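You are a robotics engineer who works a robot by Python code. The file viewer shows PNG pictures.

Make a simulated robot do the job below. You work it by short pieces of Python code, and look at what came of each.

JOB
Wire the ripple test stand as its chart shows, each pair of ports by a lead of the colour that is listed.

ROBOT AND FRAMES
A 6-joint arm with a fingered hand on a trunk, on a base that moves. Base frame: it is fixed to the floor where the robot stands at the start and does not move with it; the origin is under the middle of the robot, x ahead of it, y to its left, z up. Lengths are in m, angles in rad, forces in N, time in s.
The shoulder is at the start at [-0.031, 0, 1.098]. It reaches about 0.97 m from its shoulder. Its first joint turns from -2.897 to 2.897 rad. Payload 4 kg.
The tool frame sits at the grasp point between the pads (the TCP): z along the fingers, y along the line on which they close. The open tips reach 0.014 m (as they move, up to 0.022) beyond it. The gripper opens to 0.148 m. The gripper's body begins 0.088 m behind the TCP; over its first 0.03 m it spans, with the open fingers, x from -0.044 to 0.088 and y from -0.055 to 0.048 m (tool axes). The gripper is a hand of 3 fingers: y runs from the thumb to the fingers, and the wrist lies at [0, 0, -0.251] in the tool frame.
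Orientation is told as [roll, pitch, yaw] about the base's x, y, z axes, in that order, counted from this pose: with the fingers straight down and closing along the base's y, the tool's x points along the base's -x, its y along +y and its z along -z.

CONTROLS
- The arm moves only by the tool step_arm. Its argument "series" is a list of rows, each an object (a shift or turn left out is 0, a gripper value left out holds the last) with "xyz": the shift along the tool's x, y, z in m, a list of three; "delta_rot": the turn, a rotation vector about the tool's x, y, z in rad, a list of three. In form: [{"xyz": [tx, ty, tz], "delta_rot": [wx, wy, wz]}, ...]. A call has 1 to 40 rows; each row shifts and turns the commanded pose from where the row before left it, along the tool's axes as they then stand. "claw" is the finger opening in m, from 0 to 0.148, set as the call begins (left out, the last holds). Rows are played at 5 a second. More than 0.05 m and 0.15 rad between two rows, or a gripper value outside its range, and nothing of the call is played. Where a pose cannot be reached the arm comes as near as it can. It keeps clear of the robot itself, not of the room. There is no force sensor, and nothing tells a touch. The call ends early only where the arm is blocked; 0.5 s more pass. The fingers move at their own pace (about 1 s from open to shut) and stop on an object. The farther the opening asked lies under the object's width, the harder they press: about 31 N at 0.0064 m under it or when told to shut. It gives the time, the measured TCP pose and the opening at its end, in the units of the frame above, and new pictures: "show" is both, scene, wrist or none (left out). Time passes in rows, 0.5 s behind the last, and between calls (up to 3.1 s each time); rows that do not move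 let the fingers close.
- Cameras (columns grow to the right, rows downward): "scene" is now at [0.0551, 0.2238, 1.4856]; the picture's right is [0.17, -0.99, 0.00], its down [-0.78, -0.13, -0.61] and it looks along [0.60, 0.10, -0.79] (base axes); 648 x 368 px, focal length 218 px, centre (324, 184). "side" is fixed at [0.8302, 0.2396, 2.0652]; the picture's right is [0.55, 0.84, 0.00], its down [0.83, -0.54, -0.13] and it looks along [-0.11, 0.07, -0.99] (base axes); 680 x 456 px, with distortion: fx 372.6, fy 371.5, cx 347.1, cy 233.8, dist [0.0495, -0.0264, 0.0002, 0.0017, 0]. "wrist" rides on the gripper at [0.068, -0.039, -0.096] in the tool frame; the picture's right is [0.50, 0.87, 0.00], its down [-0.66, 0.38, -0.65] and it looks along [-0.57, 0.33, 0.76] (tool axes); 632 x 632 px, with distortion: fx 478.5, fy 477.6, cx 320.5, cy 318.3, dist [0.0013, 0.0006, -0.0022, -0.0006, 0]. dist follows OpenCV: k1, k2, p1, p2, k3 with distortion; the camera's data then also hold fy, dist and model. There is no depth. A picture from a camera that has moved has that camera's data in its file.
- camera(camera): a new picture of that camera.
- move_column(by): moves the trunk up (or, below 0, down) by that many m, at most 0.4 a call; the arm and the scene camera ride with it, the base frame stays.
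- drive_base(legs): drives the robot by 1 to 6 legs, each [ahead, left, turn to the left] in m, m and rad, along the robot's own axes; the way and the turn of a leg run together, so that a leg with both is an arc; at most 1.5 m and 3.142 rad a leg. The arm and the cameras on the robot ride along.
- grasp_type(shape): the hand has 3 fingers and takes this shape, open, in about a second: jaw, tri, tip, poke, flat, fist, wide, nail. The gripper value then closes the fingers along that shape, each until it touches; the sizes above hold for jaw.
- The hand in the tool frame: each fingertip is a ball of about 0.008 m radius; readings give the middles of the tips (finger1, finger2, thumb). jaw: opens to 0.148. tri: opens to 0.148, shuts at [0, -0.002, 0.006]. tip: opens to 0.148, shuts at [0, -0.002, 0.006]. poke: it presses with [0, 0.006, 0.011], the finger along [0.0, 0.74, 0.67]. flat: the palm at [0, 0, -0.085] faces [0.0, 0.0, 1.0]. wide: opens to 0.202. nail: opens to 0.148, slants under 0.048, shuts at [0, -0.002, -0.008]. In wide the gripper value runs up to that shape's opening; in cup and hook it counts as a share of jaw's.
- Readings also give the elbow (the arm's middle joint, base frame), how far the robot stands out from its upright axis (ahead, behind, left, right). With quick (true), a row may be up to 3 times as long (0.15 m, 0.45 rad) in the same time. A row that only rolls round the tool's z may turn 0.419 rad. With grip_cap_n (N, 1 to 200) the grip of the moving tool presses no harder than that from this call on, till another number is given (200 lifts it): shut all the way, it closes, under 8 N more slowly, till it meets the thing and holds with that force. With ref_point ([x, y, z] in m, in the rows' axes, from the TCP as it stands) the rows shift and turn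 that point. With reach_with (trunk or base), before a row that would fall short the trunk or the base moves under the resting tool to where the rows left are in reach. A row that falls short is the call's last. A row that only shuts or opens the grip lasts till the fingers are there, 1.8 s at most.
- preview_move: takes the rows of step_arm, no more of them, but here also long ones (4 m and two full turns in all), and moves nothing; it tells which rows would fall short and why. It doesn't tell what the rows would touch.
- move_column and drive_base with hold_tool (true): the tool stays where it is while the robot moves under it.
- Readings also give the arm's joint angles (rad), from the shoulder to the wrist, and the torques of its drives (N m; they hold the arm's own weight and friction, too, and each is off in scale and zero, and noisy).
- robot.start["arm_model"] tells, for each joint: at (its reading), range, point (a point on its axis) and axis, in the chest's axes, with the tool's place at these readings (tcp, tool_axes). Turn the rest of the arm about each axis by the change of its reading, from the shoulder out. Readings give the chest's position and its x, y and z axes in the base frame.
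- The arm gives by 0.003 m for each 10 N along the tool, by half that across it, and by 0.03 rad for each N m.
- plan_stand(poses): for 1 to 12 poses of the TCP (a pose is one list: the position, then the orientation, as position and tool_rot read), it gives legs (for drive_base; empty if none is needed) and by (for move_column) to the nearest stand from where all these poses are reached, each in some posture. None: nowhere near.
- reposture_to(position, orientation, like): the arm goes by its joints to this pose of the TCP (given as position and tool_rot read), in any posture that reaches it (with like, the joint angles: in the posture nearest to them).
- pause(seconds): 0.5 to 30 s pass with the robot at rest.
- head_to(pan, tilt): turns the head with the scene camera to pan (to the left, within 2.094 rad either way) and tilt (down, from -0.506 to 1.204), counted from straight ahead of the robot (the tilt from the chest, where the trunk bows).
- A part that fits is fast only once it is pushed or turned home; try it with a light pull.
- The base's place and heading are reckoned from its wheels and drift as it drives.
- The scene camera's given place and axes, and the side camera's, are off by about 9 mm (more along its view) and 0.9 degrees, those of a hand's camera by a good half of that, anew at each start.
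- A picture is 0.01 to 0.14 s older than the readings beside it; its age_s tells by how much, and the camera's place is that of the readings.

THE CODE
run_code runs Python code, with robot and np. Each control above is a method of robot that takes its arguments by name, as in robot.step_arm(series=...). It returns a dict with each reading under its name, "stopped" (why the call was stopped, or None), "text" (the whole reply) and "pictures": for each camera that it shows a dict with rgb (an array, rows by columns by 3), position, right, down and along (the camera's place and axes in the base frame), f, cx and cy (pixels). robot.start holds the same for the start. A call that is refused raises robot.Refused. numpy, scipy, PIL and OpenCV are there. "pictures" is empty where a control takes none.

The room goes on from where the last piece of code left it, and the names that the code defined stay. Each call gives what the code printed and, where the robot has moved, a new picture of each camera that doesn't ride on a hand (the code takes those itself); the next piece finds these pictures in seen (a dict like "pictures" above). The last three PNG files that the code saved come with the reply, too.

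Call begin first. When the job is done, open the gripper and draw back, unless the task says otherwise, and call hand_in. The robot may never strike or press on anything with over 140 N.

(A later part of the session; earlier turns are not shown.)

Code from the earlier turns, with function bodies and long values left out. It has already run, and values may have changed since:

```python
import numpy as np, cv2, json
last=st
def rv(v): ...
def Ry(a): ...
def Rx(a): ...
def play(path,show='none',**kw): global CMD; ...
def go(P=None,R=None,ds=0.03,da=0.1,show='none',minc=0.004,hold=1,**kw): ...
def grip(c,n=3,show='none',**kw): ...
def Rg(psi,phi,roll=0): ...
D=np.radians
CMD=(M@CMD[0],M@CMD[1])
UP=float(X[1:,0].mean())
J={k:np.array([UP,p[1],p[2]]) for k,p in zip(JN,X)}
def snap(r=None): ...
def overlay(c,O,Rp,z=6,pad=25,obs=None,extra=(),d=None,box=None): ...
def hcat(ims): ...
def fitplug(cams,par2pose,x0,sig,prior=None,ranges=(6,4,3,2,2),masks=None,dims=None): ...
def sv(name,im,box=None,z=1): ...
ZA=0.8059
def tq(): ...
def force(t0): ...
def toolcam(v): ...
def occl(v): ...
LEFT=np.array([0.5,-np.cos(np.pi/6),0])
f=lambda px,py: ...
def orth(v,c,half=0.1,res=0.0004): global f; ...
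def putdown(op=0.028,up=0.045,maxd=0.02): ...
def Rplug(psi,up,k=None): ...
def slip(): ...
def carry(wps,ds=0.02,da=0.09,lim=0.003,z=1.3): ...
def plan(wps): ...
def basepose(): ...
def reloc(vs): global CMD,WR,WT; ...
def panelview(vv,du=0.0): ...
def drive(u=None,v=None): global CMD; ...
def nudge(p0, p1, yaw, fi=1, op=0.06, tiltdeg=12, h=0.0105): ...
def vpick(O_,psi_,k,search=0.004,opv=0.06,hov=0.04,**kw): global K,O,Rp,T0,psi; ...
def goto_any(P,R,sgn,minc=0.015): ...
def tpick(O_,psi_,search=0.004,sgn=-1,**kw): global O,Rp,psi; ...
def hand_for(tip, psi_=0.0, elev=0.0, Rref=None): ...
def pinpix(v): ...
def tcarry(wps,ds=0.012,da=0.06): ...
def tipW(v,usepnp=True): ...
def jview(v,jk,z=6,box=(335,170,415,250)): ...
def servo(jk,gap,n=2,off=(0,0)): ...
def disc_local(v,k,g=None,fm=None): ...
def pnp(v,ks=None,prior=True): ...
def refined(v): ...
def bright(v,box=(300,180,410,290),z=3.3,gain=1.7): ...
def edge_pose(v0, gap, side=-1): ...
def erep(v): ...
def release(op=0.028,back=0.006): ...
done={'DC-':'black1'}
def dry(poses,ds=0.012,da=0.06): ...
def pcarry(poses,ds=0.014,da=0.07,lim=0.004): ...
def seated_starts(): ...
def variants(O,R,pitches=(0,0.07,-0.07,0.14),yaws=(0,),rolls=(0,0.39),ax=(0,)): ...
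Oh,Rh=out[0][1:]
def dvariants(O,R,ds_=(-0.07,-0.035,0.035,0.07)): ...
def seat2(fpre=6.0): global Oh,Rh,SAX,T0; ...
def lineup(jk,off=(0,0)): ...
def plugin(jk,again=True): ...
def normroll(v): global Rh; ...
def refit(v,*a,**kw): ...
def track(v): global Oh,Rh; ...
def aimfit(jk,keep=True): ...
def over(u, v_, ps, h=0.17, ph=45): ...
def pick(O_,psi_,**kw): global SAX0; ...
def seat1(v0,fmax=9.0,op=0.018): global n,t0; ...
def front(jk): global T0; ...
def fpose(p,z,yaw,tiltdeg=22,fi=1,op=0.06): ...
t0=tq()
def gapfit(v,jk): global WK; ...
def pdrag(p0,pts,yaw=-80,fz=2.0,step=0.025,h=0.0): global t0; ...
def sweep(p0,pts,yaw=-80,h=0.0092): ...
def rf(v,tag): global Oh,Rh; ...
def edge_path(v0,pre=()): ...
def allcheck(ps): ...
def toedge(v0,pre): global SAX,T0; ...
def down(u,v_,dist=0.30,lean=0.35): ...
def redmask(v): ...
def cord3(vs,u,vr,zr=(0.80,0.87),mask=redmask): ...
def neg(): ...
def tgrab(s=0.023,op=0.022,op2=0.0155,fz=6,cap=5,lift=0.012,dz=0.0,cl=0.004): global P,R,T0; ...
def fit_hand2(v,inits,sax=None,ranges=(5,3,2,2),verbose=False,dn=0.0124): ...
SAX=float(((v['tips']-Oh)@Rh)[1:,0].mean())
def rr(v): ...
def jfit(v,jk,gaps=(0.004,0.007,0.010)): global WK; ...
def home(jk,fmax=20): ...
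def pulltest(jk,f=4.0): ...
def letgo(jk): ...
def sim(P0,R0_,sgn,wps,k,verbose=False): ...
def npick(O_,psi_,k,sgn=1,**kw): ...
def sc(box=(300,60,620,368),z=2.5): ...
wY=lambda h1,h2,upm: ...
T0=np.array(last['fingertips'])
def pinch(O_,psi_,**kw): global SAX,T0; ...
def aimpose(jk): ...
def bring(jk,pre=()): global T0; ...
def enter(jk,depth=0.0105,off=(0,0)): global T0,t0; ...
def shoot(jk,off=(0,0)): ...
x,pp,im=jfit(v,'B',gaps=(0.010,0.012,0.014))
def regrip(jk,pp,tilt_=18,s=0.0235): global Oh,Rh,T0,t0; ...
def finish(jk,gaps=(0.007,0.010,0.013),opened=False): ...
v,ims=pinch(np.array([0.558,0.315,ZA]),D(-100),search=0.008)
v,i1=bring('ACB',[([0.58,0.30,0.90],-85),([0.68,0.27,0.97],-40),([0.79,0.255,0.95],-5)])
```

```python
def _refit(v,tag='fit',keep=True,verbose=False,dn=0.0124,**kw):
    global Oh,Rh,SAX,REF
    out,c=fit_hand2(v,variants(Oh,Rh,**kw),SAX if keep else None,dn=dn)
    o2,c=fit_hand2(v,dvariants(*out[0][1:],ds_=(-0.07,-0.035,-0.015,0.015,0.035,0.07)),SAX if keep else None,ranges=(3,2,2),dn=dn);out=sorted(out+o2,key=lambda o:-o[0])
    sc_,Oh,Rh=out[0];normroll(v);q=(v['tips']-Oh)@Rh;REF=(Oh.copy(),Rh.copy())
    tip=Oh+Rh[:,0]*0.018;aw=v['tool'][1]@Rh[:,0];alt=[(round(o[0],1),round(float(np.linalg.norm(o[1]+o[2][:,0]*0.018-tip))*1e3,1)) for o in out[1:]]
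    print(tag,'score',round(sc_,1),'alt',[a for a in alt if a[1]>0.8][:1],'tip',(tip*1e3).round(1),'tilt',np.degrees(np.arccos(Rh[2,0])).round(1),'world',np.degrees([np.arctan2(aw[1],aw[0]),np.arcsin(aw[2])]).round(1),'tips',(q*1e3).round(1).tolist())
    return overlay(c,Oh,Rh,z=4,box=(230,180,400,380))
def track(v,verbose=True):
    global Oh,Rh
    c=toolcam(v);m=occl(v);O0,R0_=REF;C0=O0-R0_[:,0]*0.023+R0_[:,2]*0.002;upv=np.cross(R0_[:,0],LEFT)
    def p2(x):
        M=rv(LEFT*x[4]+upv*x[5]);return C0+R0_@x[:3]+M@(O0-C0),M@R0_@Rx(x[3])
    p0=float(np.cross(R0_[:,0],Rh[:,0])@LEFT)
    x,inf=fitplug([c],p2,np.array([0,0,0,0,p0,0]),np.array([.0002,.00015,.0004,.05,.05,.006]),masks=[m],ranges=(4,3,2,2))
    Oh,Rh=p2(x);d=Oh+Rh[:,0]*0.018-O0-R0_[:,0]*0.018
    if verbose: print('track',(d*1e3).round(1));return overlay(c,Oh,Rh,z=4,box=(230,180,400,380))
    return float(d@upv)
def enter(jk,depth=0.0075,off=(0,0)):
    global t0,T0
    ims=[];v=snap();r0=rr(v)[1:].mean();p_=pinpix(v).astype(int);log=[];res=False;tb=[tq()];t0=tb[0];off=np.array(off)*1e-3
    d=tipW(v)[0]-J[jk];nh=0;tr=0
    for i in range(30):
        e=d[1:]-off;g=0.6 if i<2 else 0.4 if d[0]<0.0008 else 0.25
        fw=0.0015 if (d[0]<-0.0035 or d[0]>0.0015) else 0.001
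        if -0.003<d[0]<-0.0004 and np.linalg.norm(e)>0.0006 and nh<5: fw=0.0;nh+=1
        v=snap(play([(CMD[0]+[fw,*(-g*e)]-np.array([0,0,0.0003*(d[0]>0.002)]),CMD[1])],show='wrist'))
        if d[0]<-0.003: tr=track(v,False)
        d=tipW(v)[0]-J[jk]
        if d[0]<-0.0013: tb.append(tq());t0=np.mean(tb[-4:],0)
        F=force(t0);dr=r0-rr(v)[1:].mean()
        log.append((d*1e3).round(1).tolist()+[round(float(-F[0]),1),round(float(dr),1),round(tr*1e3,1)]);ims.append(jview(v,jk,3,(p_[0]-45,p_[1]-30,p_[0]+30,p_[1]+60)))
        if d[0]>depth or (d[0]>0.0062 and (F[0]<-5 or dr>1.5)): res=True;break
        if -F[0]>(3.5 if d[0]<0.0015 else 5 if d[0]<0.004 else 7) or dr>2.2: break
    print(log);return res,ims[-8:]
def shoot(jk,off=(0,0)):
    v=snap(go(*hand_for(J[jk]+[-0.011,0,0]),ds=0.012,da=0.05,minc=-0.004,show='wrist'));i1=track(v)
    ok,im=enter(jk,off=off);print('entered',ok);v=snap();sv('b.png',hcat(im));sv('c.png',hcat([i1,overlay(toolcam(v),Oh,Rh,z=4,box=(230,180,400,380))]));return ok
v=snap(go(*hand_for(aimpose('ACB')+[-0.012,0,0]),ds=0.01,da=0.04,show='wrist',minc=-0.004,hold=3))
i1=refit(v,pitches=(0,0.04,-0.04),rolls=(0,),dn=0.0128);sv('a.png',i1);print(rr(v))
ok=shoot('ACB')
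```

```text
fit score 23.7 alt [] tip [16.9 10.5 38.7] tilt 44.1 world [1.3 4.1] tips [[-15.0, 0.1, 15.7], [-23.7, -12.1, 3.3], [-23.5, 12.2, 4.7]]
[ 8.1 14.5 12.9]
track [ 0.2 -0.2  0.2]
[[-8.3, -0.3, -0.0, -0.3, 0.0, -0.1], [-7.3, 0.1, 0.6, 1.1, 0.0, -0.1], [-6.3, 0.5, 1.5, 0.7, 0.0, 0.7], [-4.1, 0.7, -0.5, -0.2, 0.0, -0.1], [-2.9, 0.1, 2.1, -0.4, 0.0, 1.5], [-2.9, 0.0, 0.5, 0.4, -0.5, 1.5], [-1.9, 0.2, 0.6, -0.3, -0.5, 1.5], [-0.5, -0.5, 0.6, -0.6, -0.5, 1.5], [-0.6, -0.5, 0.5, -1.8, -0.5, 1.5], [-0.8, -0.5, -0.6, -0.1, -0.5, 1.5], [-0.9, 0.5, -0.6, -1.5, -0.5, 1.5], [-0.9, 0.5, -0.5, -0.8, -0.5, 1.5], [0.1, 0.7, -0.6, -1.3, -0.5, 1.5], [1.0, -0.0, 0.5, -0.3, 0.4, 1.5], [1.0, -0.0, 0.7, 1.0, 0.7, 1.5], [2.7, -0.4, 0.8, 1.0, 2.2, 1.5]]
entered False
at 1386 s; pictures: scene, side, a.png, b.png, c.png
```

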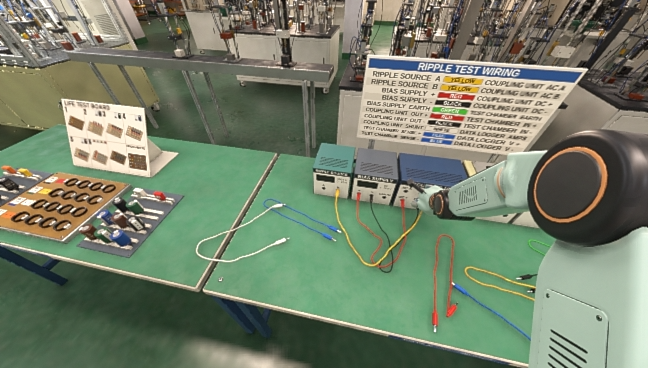

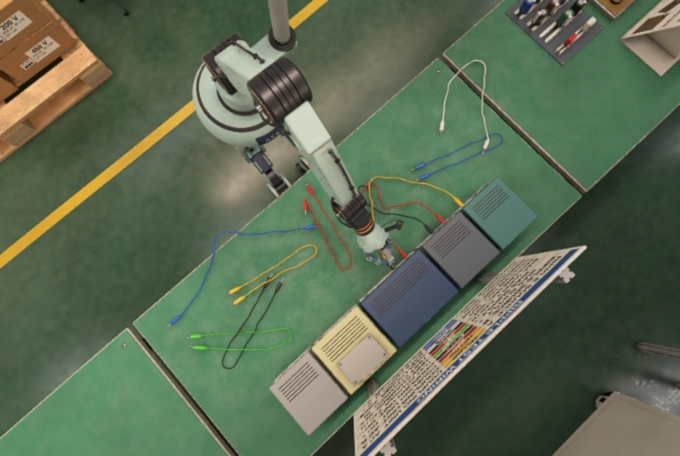

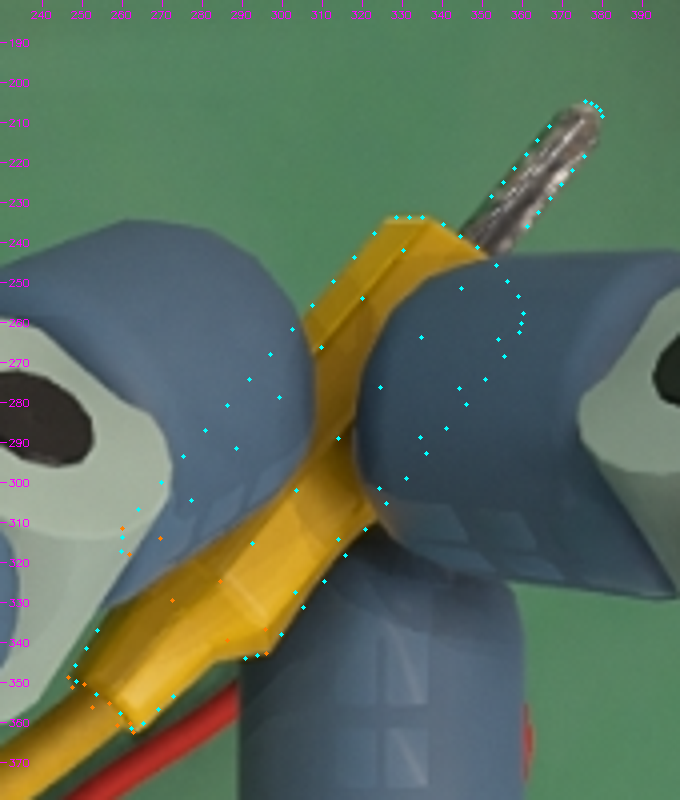

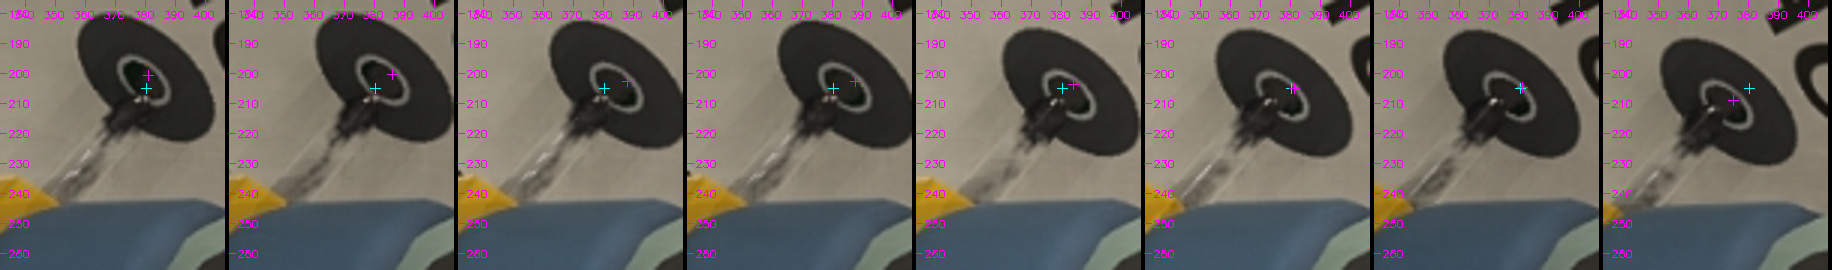

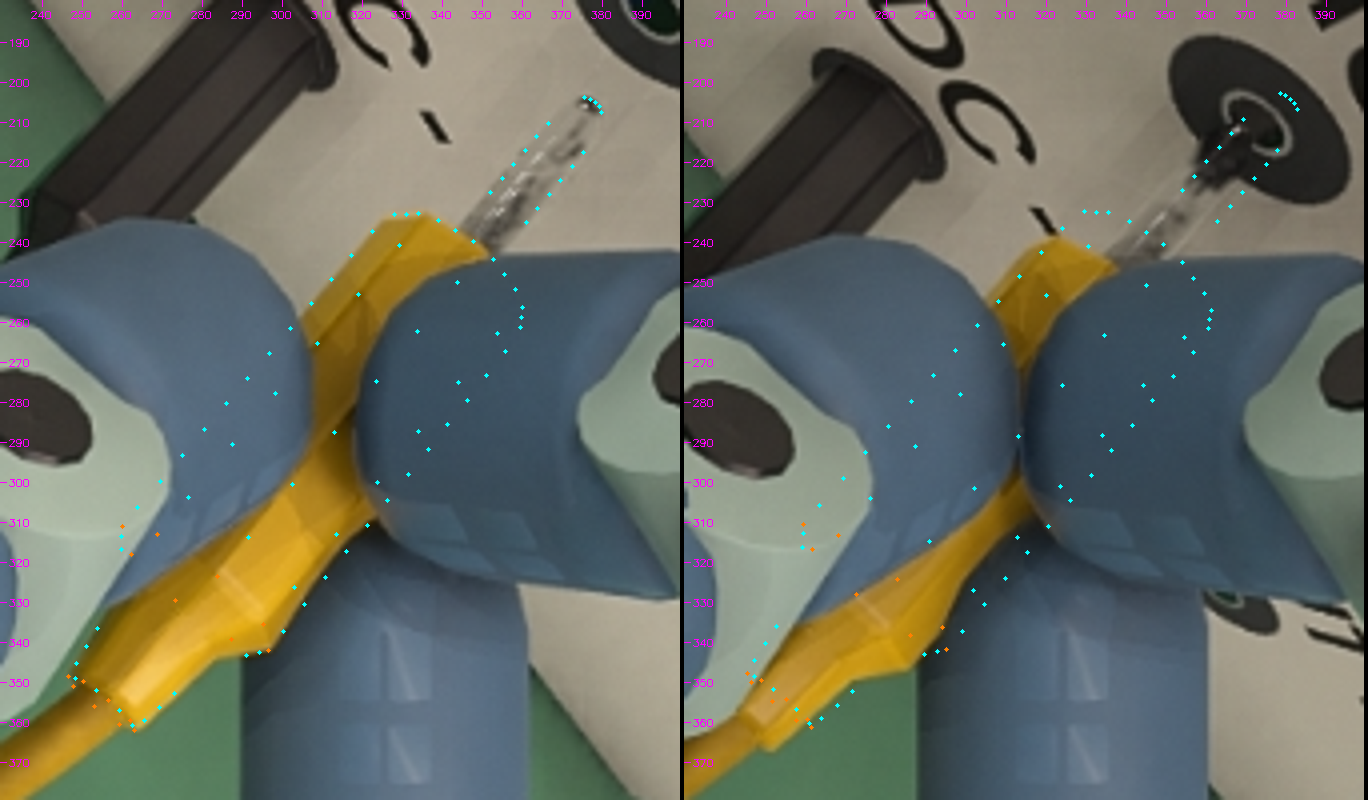

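```python
v=snap();O_old,R_old=Oh.copy(),Rh.copy();c=refined(v);Pt,Rt_=c['tool']
# tip rests on the panel plane: use that as a constraint
cc=toolcam(v);m=occl(v);best=[]
for dz_ in (0.002,0.003):
  for pit in (0,0.06):
    for r0 in (0,0.39):
        R1=REF[1]@Ry(-pit)@Rx(r0);O1=REF[0]-REF[1][:,0]*0.0025-REF[1][:,2]*dz_
        p2=lambda x:(O1+R1@x[:3],R1@rv([0,x[4],x[5]])@Rx(x[3]))
        def pr(O,Rp):
            q=(v['tips']-O)@Rp;d=np.hypot(q[:,1],q[:,2]);t=Pt+Rt_@(O+Rp[:,0]*0.018)
            return np.array([(d[1]-d[2])/0.001,(t[0]-UP-0.0004)/0.0004])
        x,inf=fitplug([cc],p2,np.zeros(6),np.array([.003,.003,.003,.3,.15,.15]),masks=[m],ranges=(6,4,3,2),prior=pr);O1_,R1_=p2(x)
        best.append((inf['n']-inf['cost'],O1_,R1_))
best.sort(key=lambda b:-b[0])
for s_,O1_,R1_ in best[:4]: print(round(s_,1),((Pt+Rt_@(O1_+R1_[:,0]*0.018)-J['ACB'])*1e3).round(1),np.degrees((Rt_@R1_[:,0])[1:]).round(1))
Oh,Rh=best[0][1:];normroll(v);print(((v['tips']-Oh)@Rh*1e3).round(1),rr(v))
sv('a.png',hcat([overlay(cc,Oh,Rh,z=5,box=(230,180,400,380)),bright(v,(345,185,400,240),12,1.8)]))
```

```text
11.2 [-0.  -0.7 -2.1] [0.1 1.3]
10.9 [-0.  -0.8 -2.2] [0.1 1.1]
10.7 [ 0.1 -1.  -2.1] [-0.3  1.5]
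5.7 [-0.   1.9  2.1] [5.4 9. ]
[[-12.2  -5.3  16.4]
 [-20.2 -11.5   2.9]
 [-20.6   6.5  11.1]] [ 7.5 11.5 10.8]
at 1386 s; pictures: a.png
```

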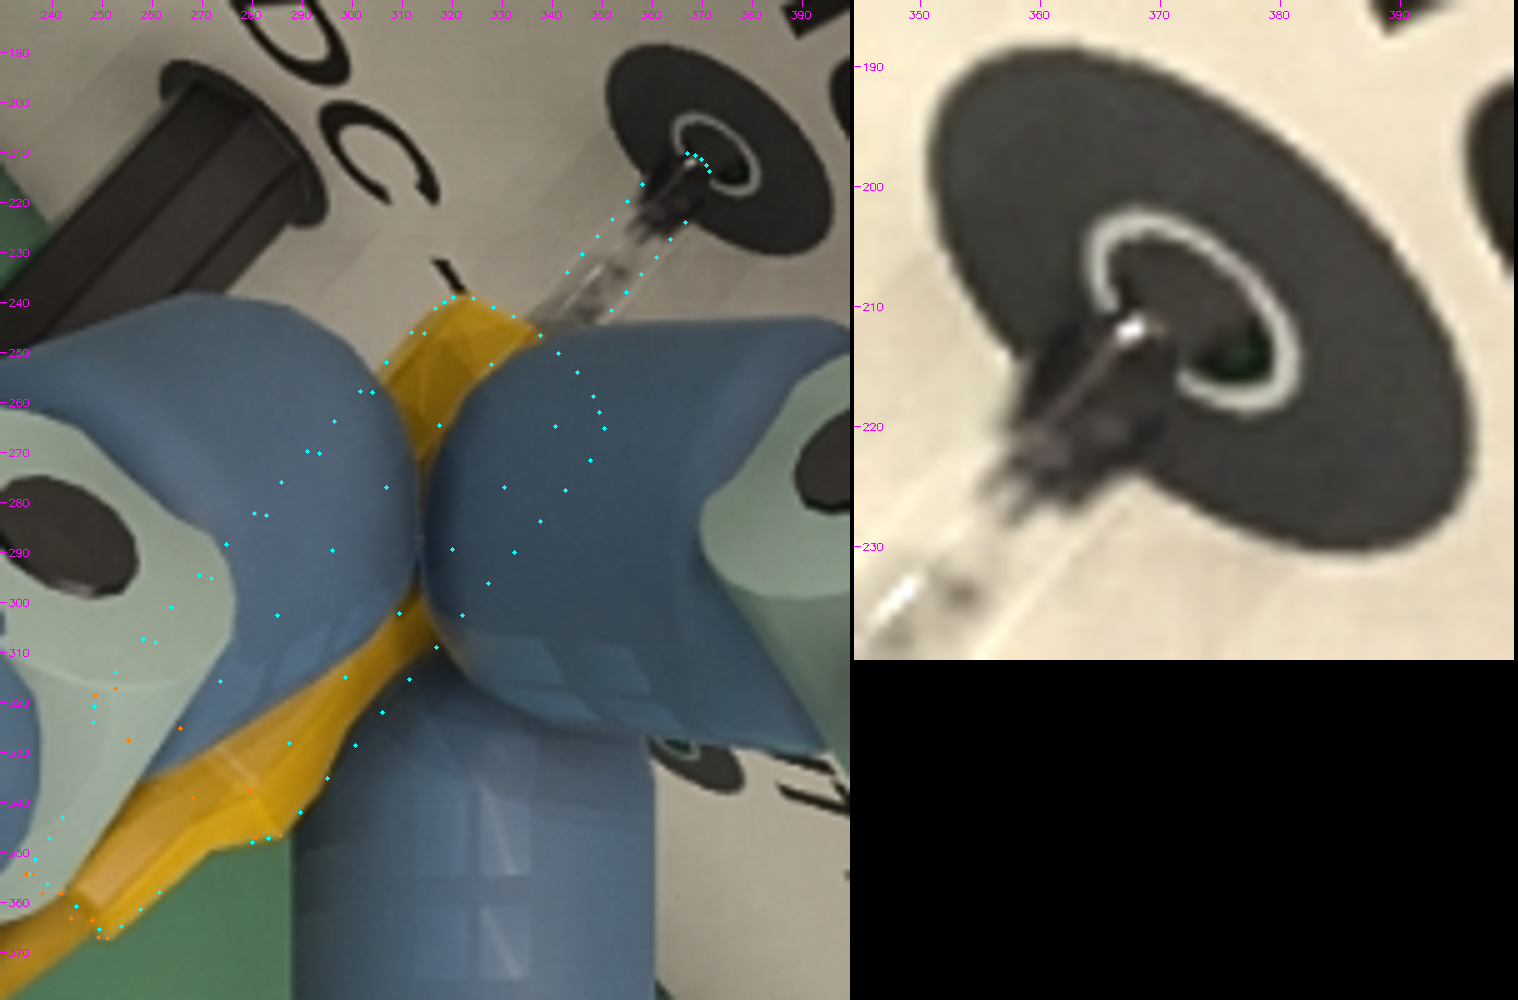

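```python
REF=(Oh.copy(),Rh.copy());ims=[]
v=snap(play([(CMD[0]+[-0.0012,0,0],CMD[1]),(CMD[0]+[-0.0024,0.0003,0.001],CMD[1]),(CMD[0]+[-0.0024,0.0005,0.0018],CMD[1])],show='wrist'))
print(((tipW(v)[0]-J['ACB'])*1e3).round(1),rr(v),force(t0).round(1))
sv('a.png',hcat([overlay(toolcam(v),Oh,Rh,z=5,box=(230,180,400,380)),bright(v,(345,180,400,240),12,1.8)]))
```

```text
[-1.1 -0.5 -1.4] [ 6.7 13.5 10.8] [-0.5  0.1  0.4]
at 1388 s; pictures: scene, side, a.png
```

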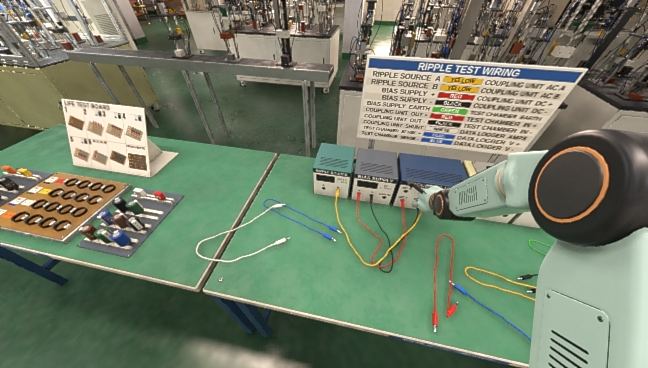

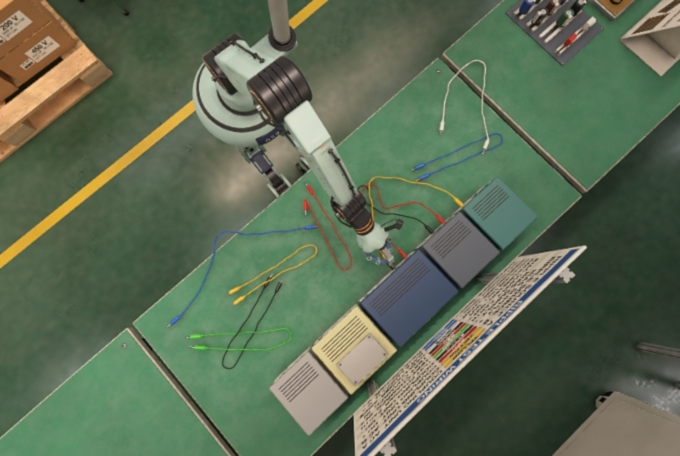

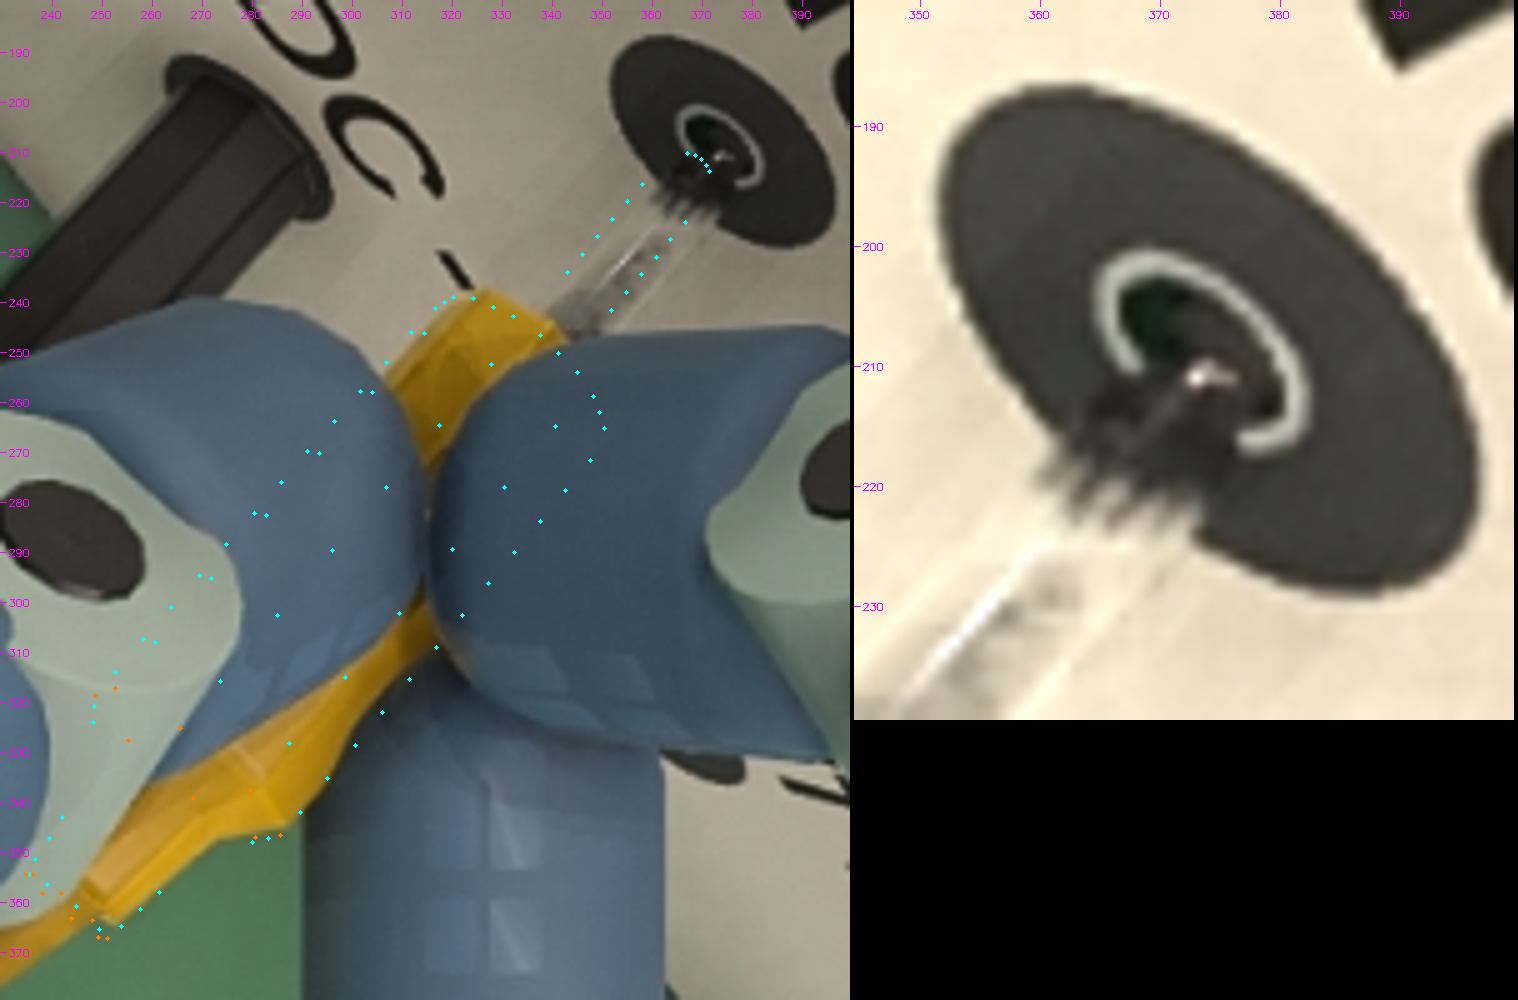

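```python
ims=[];t0=tq()
for i in range(4):
    v=snap(play([(CMD[0]+[0.0013,0.0003*(i==0),0],CMD[1])],show='wrist'));print(((tipW(v)[0]-J['ACB'])*1e3).round(1),rr(v),force(t0).round(1));ims.append(bright(v,(300,185,400,280),4.5,1.5))
    if rr(v)[1:].mean()<10.3: break
sv('a.png',hcat(ims))
```

```text
[-0.3 -0.4 -1.6] [ 6.7 12.4 10.8] [ 0.7 -0.7 -0.3]
[ 0.7 -0.1 -0.7] [ 6.7 12.4 10.8] [ 0.3 -0.3 -0.2]
[ 2.   0.2 -0.8] [ 6.7 12.4 10.8] [ 1.  -0.5 -0.4]
[ 2.9  0.5 -1. ] [ 6.7 12.4 10.8] [ 1.3 -0.8 -1.8]
at 1390 s; pictures: scene, side, a.png
```

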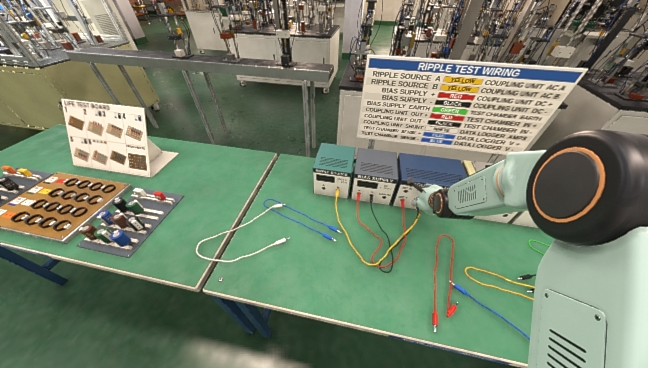

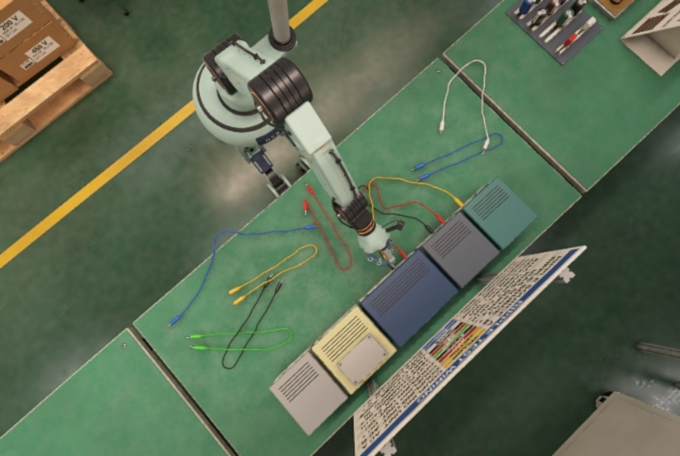

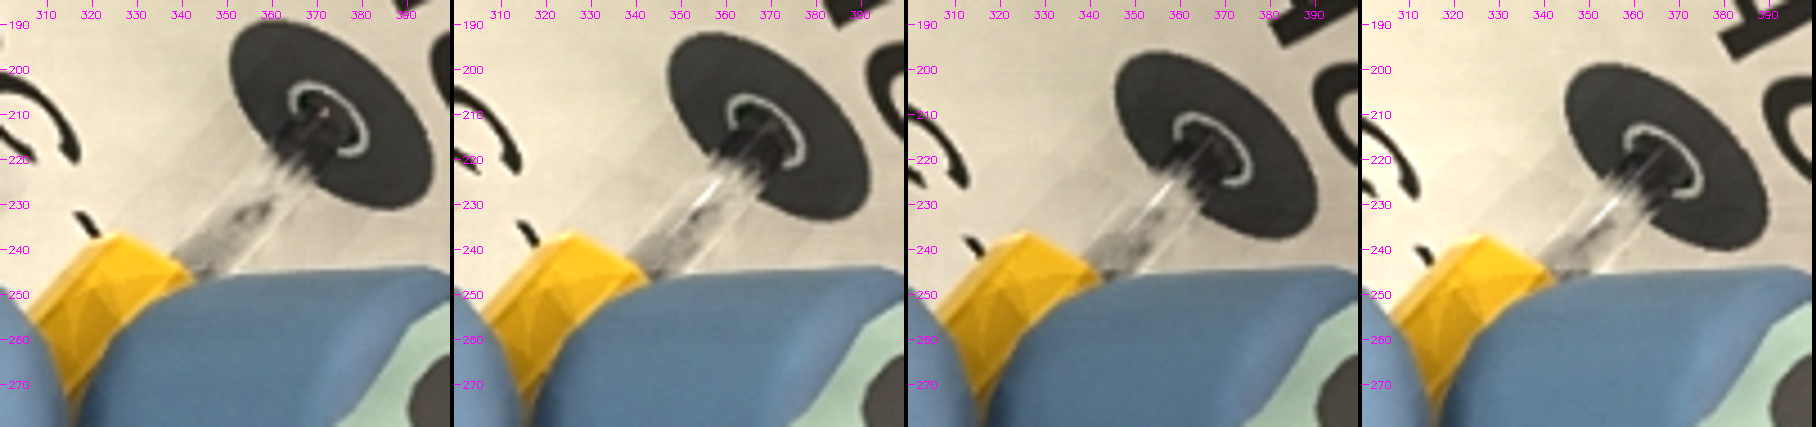

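```python
ims=[]
for i in range(3):
    v=snap(play([(CMD[0]+[0.0014,0,-0.0001],CMD[1])],show='wrist'));print(((tipW(v)[0]-J['ACB'])*1e3).round(1),rr(v),force(t0).round(1));ims.append(bright(v,(300,185,400,280),4.5,1.5))
    if rr(v)[1:].mean()<10.0: break
x,pp,im=jfit(v,'ACB',gaps=(0.010,0.012,0.014));sv('a.png',hcat(ims));sv('b.png',im)
```

```text
[ 3.9 -0.4 -1.2] [ 6.7 12.4 10.8] [ 1.4 -0.1 -2.1]
[ 5.1 -0.  -0.9] [ 6.7 12.4 10.8] [ 0.3 -0.3 -1.7]
[ 6.9 -0.5 -1.3] [ 7.4 10.7  9.7] [-1.3 -0.3  0.5]
ACB gap mm 12.9 lat [ 0.  -0.1] yaw,pitch [-0.3 -4.3] score 7.6
at 1391 s; pictures: scene, side, a.png, b.png
```

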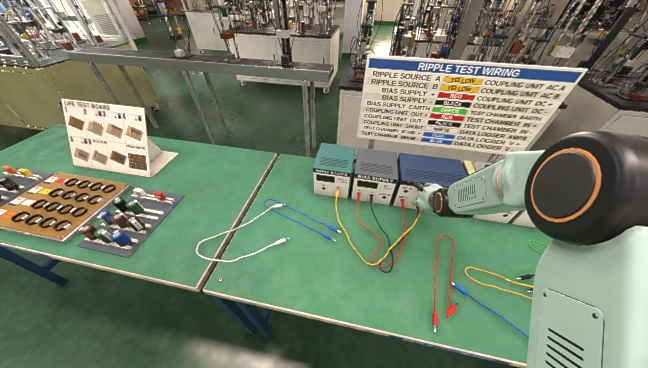

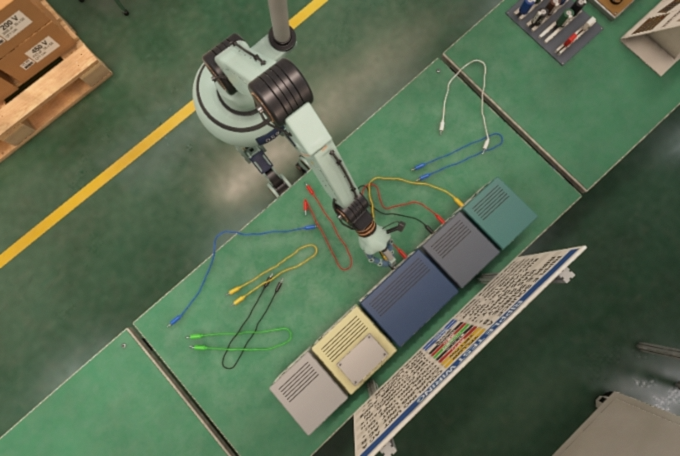

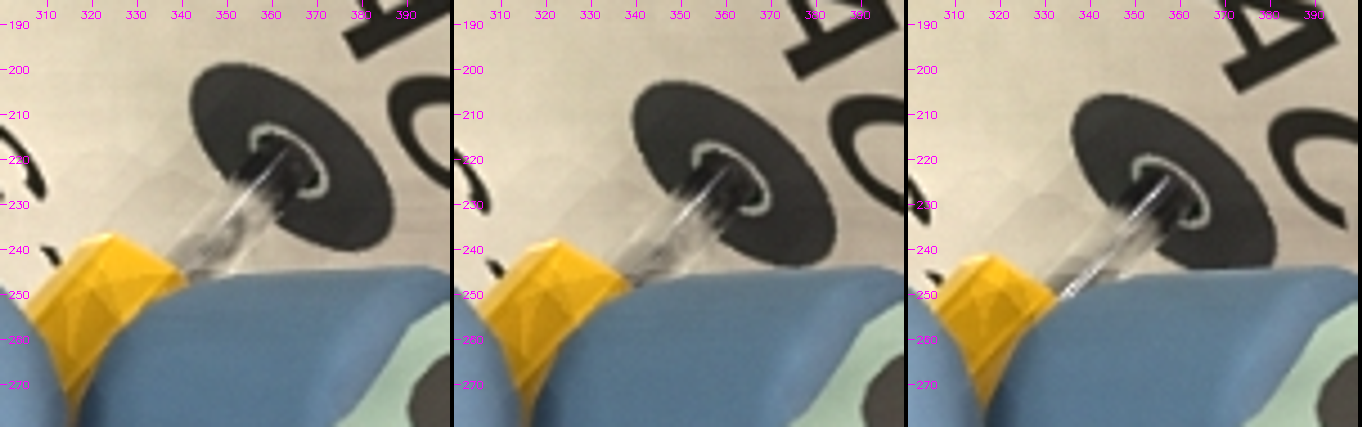

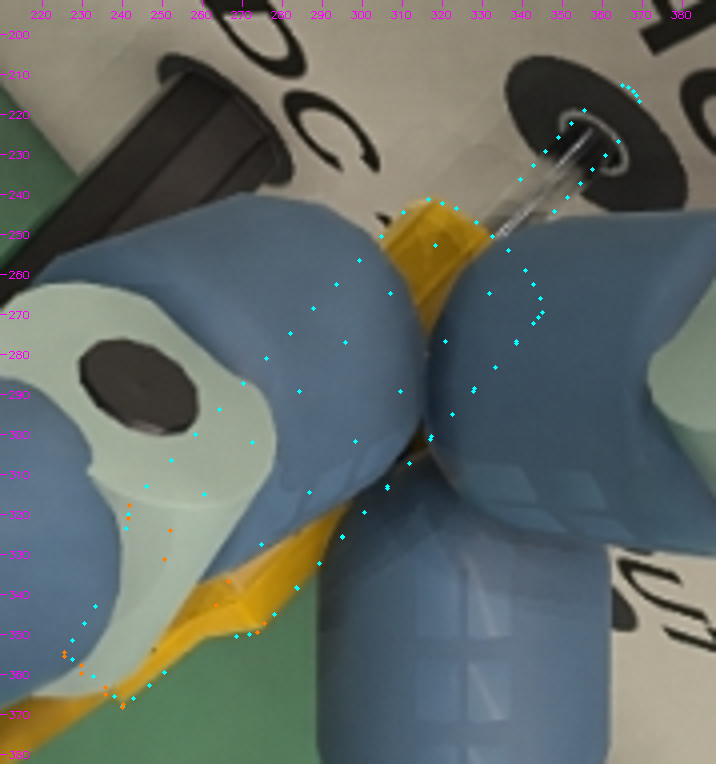

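```python
x=finish('ACB',gaps=(0.011,0.013))
```

```text
ACB gap mm 13.4 lat [-0.1  0.1] yaw,pitch [-0.1 -0. ] score 12.0
regrip err [ 0.1 -0.5  0.5] r [ 8.7 13.2 13.1] F [-0.1  0.4  0.9]
Traceback (most recent call last):
  File "code174", line 1, in <module>
    x=finish('ACB',gaps=(0.011,0.013))
  File "code167", line 21, in finish
    v=regrip(jk,pp);assert rr(v).min()>9.5
                           ^^^^^^^^^^^^^^^
AssertionError
at 1401 s; pictures: scene, side, a.png
```

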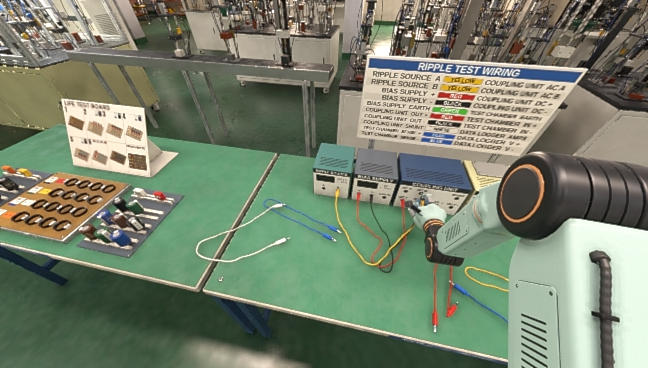

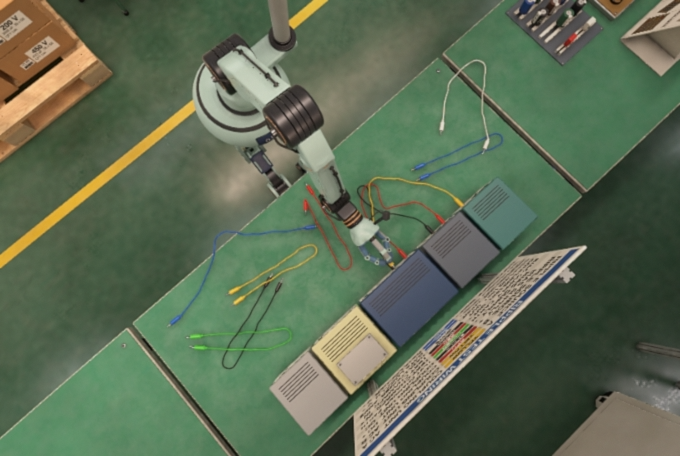

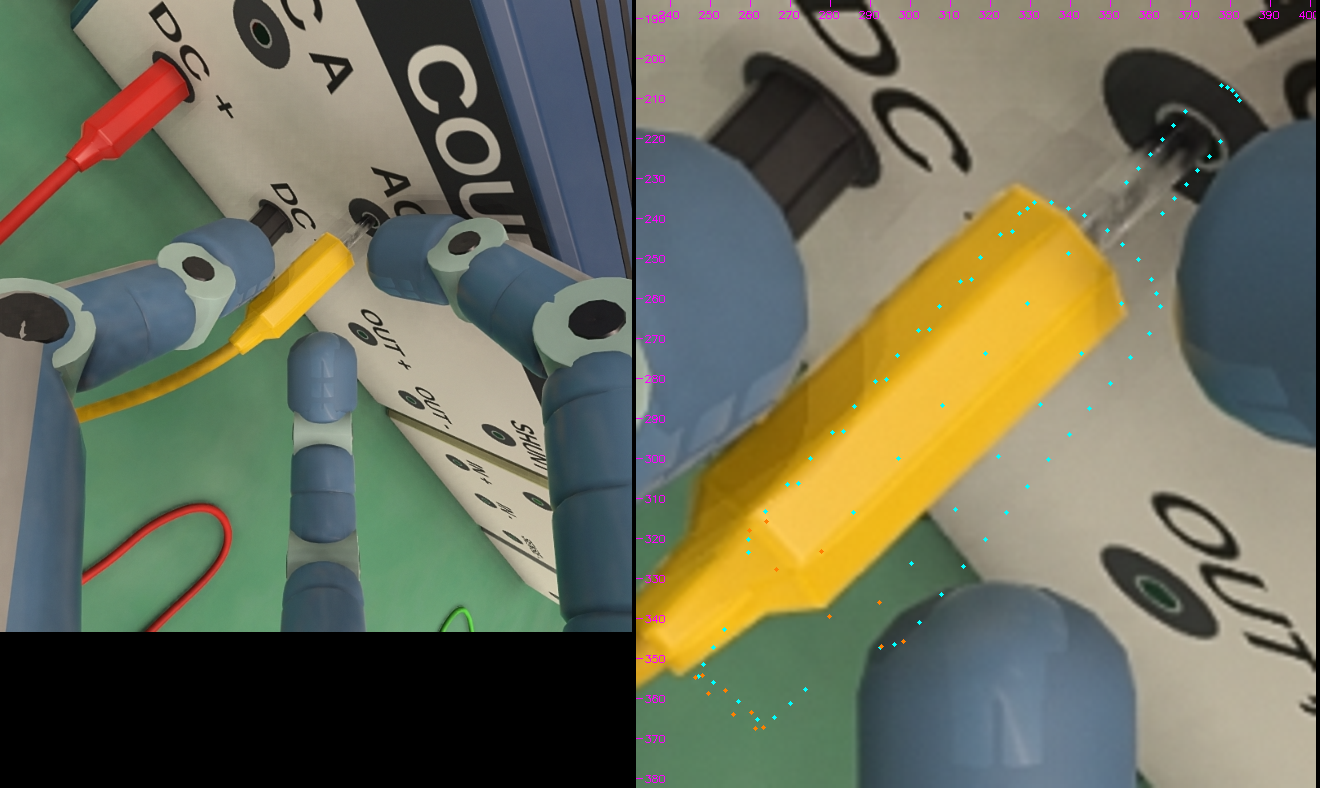

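```python
import inspect
v=snap()
sv(v) if False else None
from PIL import Image
Image.fromarray(v['rgb']).save('w.png')
```

```text
at 1401 s; pictures: w.png
```

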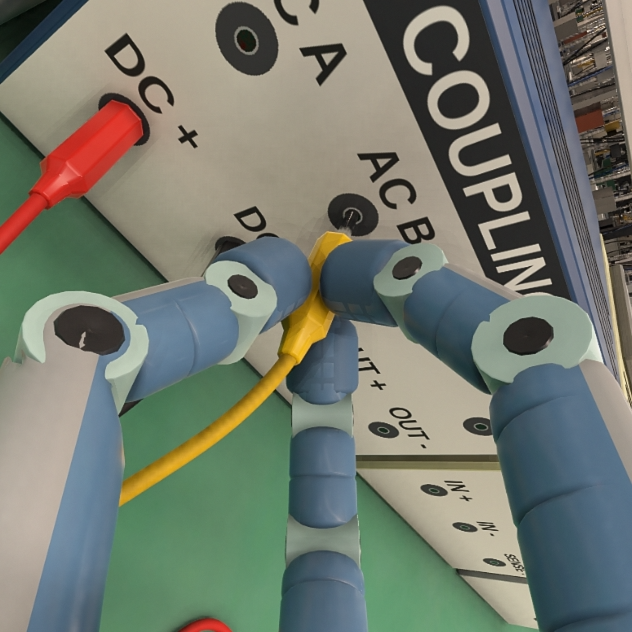

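```python
sv('w.png',v,(270,170,400,380),6)
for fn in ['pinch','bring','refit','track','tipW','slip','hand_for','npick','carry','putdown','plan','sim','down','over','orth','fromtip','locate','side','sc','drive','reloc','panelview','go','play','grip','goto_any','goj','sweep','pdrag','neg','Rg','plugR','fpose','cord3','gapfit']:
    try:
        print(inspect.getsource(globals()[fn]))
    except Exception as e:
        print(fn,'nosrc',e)
print(tipW(v)[0]-J['ACB'],force(t0))
```

```text
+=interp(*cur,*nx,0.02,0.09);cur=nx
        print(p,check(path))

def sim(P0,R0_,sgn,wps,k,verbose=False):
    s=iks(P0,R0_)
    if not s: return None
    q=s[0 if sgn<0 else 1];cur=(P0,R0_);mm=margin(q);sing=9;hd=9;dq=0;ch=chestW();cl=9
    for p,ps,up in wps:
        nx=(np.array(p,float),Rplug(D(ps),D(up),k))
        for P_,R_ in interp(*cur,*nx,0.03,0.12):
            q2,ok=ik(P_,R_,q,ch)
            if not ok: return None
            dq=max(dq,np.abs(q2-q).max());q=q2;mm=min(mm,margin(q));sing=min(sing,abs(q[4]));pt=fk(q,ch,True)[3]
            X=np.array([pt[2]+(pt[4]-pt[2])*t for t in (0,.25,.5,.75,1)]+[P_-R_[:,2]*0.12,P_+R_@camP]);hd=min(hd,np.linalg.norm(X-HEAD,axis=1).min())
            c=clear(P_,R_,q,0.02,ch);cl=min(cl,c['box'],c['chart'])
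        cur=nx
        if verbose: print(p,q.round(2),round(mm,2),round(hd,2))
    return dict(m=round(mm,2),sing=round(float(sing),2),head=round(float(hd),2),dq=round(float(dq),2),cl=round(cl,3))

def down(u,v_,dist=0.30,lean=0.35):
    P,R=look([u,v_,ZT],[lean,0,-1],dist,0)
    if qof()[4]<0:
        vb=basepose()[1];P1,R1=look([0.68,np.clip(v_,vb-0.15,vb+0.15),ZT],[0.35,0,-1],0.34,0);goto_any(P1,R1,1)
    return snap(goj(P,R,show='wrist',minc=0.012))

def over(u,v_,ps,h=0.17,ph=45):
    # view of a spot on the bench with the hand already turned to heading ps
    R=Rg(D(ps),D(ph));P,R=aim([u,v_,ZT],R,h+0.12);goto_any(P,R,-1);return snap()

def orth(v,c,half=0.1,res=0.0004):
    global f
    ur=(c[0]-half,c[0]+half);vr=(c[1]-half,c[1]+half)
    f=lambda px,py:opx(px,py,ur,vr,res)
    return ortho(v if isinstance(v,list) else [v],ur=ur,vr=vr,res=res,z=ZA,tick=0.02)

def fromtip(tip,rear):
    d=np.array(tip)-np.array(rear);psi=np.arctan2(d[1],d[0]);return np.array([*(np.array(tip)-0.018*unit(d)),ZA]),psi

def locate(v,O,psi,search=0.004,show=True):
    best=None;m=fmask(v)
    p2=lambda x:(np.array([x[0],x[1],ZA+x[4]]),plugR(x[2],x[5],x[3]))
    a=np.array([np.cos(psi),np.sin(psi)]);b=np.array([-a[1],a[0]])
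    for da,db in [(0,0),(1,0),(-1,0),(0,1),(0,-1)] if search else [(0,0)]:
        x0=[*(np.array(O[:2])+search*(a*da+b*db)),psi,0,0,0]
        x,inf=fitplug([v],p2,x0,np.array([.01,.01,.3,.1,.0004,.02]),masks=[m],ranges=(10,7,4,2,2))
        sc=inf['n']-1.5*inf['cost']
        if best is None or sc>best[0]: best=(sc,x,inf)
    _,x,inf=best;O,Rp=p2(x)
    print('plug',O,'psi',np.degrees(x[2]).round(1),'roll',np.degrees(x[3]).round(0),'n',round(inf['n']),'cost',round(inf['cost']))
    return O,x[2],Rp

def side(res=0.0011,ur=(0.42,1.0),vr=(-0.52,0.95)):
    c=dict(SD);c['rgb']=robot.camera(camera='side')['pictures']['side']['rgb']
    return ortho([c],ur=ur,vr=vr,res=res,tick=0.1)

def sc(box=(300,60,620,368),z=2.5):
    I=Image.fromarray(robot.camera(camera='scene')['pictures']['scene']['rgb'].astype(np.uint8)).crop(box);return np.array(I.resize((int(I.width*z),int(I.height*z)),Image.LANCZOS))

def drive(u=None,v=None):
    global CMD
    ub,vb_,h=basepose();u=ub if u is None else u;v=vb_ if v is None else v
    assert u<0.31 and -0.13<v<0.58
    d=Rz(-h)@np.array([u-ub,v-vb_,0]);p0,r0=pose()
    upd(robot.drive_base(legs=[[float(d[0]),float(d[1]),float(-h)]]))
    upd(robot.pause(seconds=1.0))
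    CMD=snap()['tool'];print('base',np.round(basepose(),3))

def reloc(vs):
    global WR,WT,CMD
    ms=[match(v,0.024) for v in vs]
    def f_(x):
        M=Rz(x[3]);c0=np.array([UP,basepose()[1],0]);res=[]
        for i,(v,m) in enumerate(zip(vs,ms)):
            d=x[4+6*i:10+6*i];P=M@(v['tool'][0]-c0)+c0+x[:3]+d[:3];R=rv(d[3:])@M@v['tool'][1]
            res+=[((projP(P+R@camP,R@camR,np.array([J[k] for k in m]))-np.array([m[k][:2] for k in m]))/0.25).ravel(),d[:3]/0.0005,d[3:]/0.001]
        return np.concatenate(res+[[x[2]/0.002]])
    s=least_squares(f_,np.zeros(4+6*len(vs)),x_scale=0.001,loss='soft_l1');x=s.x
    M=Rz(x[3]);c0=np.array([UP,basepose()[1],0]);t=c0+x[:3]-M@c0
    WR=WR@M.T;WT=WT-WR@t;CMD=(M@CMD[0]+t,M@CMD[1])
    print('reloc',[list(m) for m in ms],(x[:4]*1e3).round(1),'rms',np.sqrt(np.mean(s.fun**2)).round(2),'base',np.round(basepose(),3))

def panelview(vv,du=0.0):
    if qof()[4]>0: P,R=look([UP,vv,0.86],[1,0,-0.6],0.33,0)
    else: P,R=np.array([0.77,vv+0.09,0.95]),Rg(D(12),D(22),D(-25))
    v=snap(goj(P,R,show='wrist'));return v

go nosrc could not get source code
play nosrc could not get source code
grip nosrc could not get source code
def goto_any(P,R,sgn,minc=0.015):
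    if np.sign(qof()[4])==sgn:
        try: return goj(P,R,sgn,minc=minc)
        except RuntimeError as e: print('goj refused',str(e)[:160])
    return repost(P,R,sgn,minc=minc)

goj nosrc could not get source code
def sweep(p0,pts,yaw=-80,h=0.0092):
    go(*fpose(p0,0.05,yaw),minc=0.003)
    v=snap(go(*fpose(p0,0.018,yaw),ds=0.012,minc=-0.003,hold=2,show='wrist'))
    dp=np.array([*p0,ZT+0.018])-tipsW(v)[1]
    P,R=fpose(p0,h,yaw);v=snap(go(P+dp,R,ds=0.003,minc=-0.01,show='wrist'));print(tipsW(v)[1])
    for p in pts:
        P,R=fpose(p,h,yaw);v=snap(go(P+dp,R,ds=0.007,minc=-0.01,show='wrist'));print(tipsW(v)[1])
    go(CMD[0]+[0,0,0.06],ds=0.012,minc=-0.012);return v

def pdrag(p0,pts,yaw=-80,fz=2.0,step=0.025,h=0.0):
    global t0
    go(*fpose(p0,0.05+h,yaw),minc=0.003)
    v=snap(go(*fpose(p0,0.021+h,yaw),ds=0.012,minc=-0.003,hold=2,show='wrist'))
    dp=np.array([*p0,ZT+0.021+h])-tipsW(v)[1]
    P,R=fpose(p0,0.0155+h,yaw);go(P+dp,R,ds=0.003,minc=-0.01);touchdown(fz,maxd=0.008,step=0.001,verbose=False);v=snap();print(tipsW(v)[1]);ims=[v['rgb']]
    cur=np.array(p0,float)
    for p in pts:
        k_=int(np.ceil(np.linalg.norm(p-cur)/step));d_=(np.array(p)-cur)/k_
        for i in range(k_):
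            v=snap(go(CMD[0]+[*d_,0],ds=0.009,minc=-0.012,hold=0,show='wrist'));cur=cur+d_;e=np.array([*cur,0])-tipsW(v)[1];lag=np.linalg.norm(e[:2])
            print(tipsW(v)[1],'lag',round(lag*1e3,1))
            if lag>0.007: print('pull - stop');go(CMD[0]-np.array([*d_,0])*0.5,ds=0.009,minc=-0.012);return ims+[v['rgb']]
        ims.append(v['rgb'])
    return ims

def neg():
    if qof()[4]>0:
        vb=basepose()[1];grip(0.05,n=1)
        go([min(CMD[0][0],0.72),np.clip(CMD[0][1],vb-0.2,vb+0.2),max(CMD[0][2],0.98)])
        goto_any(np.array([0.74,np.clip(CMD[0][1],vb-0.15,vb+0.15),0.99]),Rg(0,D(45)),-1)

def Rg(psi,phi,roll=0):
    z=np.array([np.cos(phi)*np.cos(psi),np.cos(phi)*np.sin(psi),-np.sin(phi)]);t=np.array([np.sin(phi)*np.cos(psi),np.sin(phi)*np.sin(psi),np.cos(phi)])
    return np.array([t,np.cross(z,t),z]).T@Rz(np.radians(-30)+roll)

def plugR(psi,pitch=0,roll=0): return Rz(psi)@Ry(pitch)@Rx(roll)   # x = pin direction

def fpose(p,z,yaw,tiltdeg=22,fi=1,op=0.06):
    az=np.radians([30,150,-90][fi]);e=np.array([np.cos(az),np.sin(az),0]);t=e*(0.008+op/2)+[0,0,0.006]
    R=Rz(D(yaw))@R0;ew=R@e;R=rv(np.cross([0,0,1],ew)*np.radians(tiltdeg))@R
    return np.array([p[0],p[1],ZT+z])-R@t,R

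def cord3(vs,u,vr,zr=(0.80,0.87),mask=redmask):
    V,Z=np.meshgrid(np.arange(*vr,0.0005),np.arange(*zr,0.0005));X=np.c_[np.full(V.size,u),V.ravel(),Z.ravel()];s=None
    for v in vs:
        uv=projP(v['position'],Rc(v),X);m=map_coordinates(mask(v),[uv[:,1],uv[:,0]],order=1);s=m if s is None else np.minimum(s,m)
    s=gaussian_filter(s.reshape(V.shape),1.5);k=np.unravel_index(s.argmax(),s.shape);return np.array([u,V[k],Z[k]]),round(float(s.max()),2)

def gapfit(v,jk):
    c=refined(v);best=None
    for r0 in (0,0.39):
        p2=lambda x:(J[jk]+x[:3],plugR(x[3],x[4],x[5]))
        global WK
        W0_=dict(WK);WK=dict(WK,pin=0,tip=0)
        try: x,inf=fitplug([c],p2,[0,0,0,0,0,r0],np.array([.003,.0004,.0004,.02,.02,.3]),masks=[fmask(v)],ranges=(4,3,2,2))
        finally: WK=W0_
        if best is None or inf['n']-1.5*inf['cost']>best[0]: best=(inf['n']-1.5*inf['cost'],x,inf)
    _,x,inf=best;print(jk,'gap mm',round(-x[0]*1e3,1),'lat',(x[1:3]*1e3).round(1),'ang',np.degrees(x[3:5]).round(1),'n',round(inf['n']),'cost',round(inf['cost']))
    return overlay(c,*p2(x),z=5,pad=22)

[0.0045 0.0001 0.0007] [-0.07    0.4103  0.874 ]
at 1401 s; pictures: w.png
```

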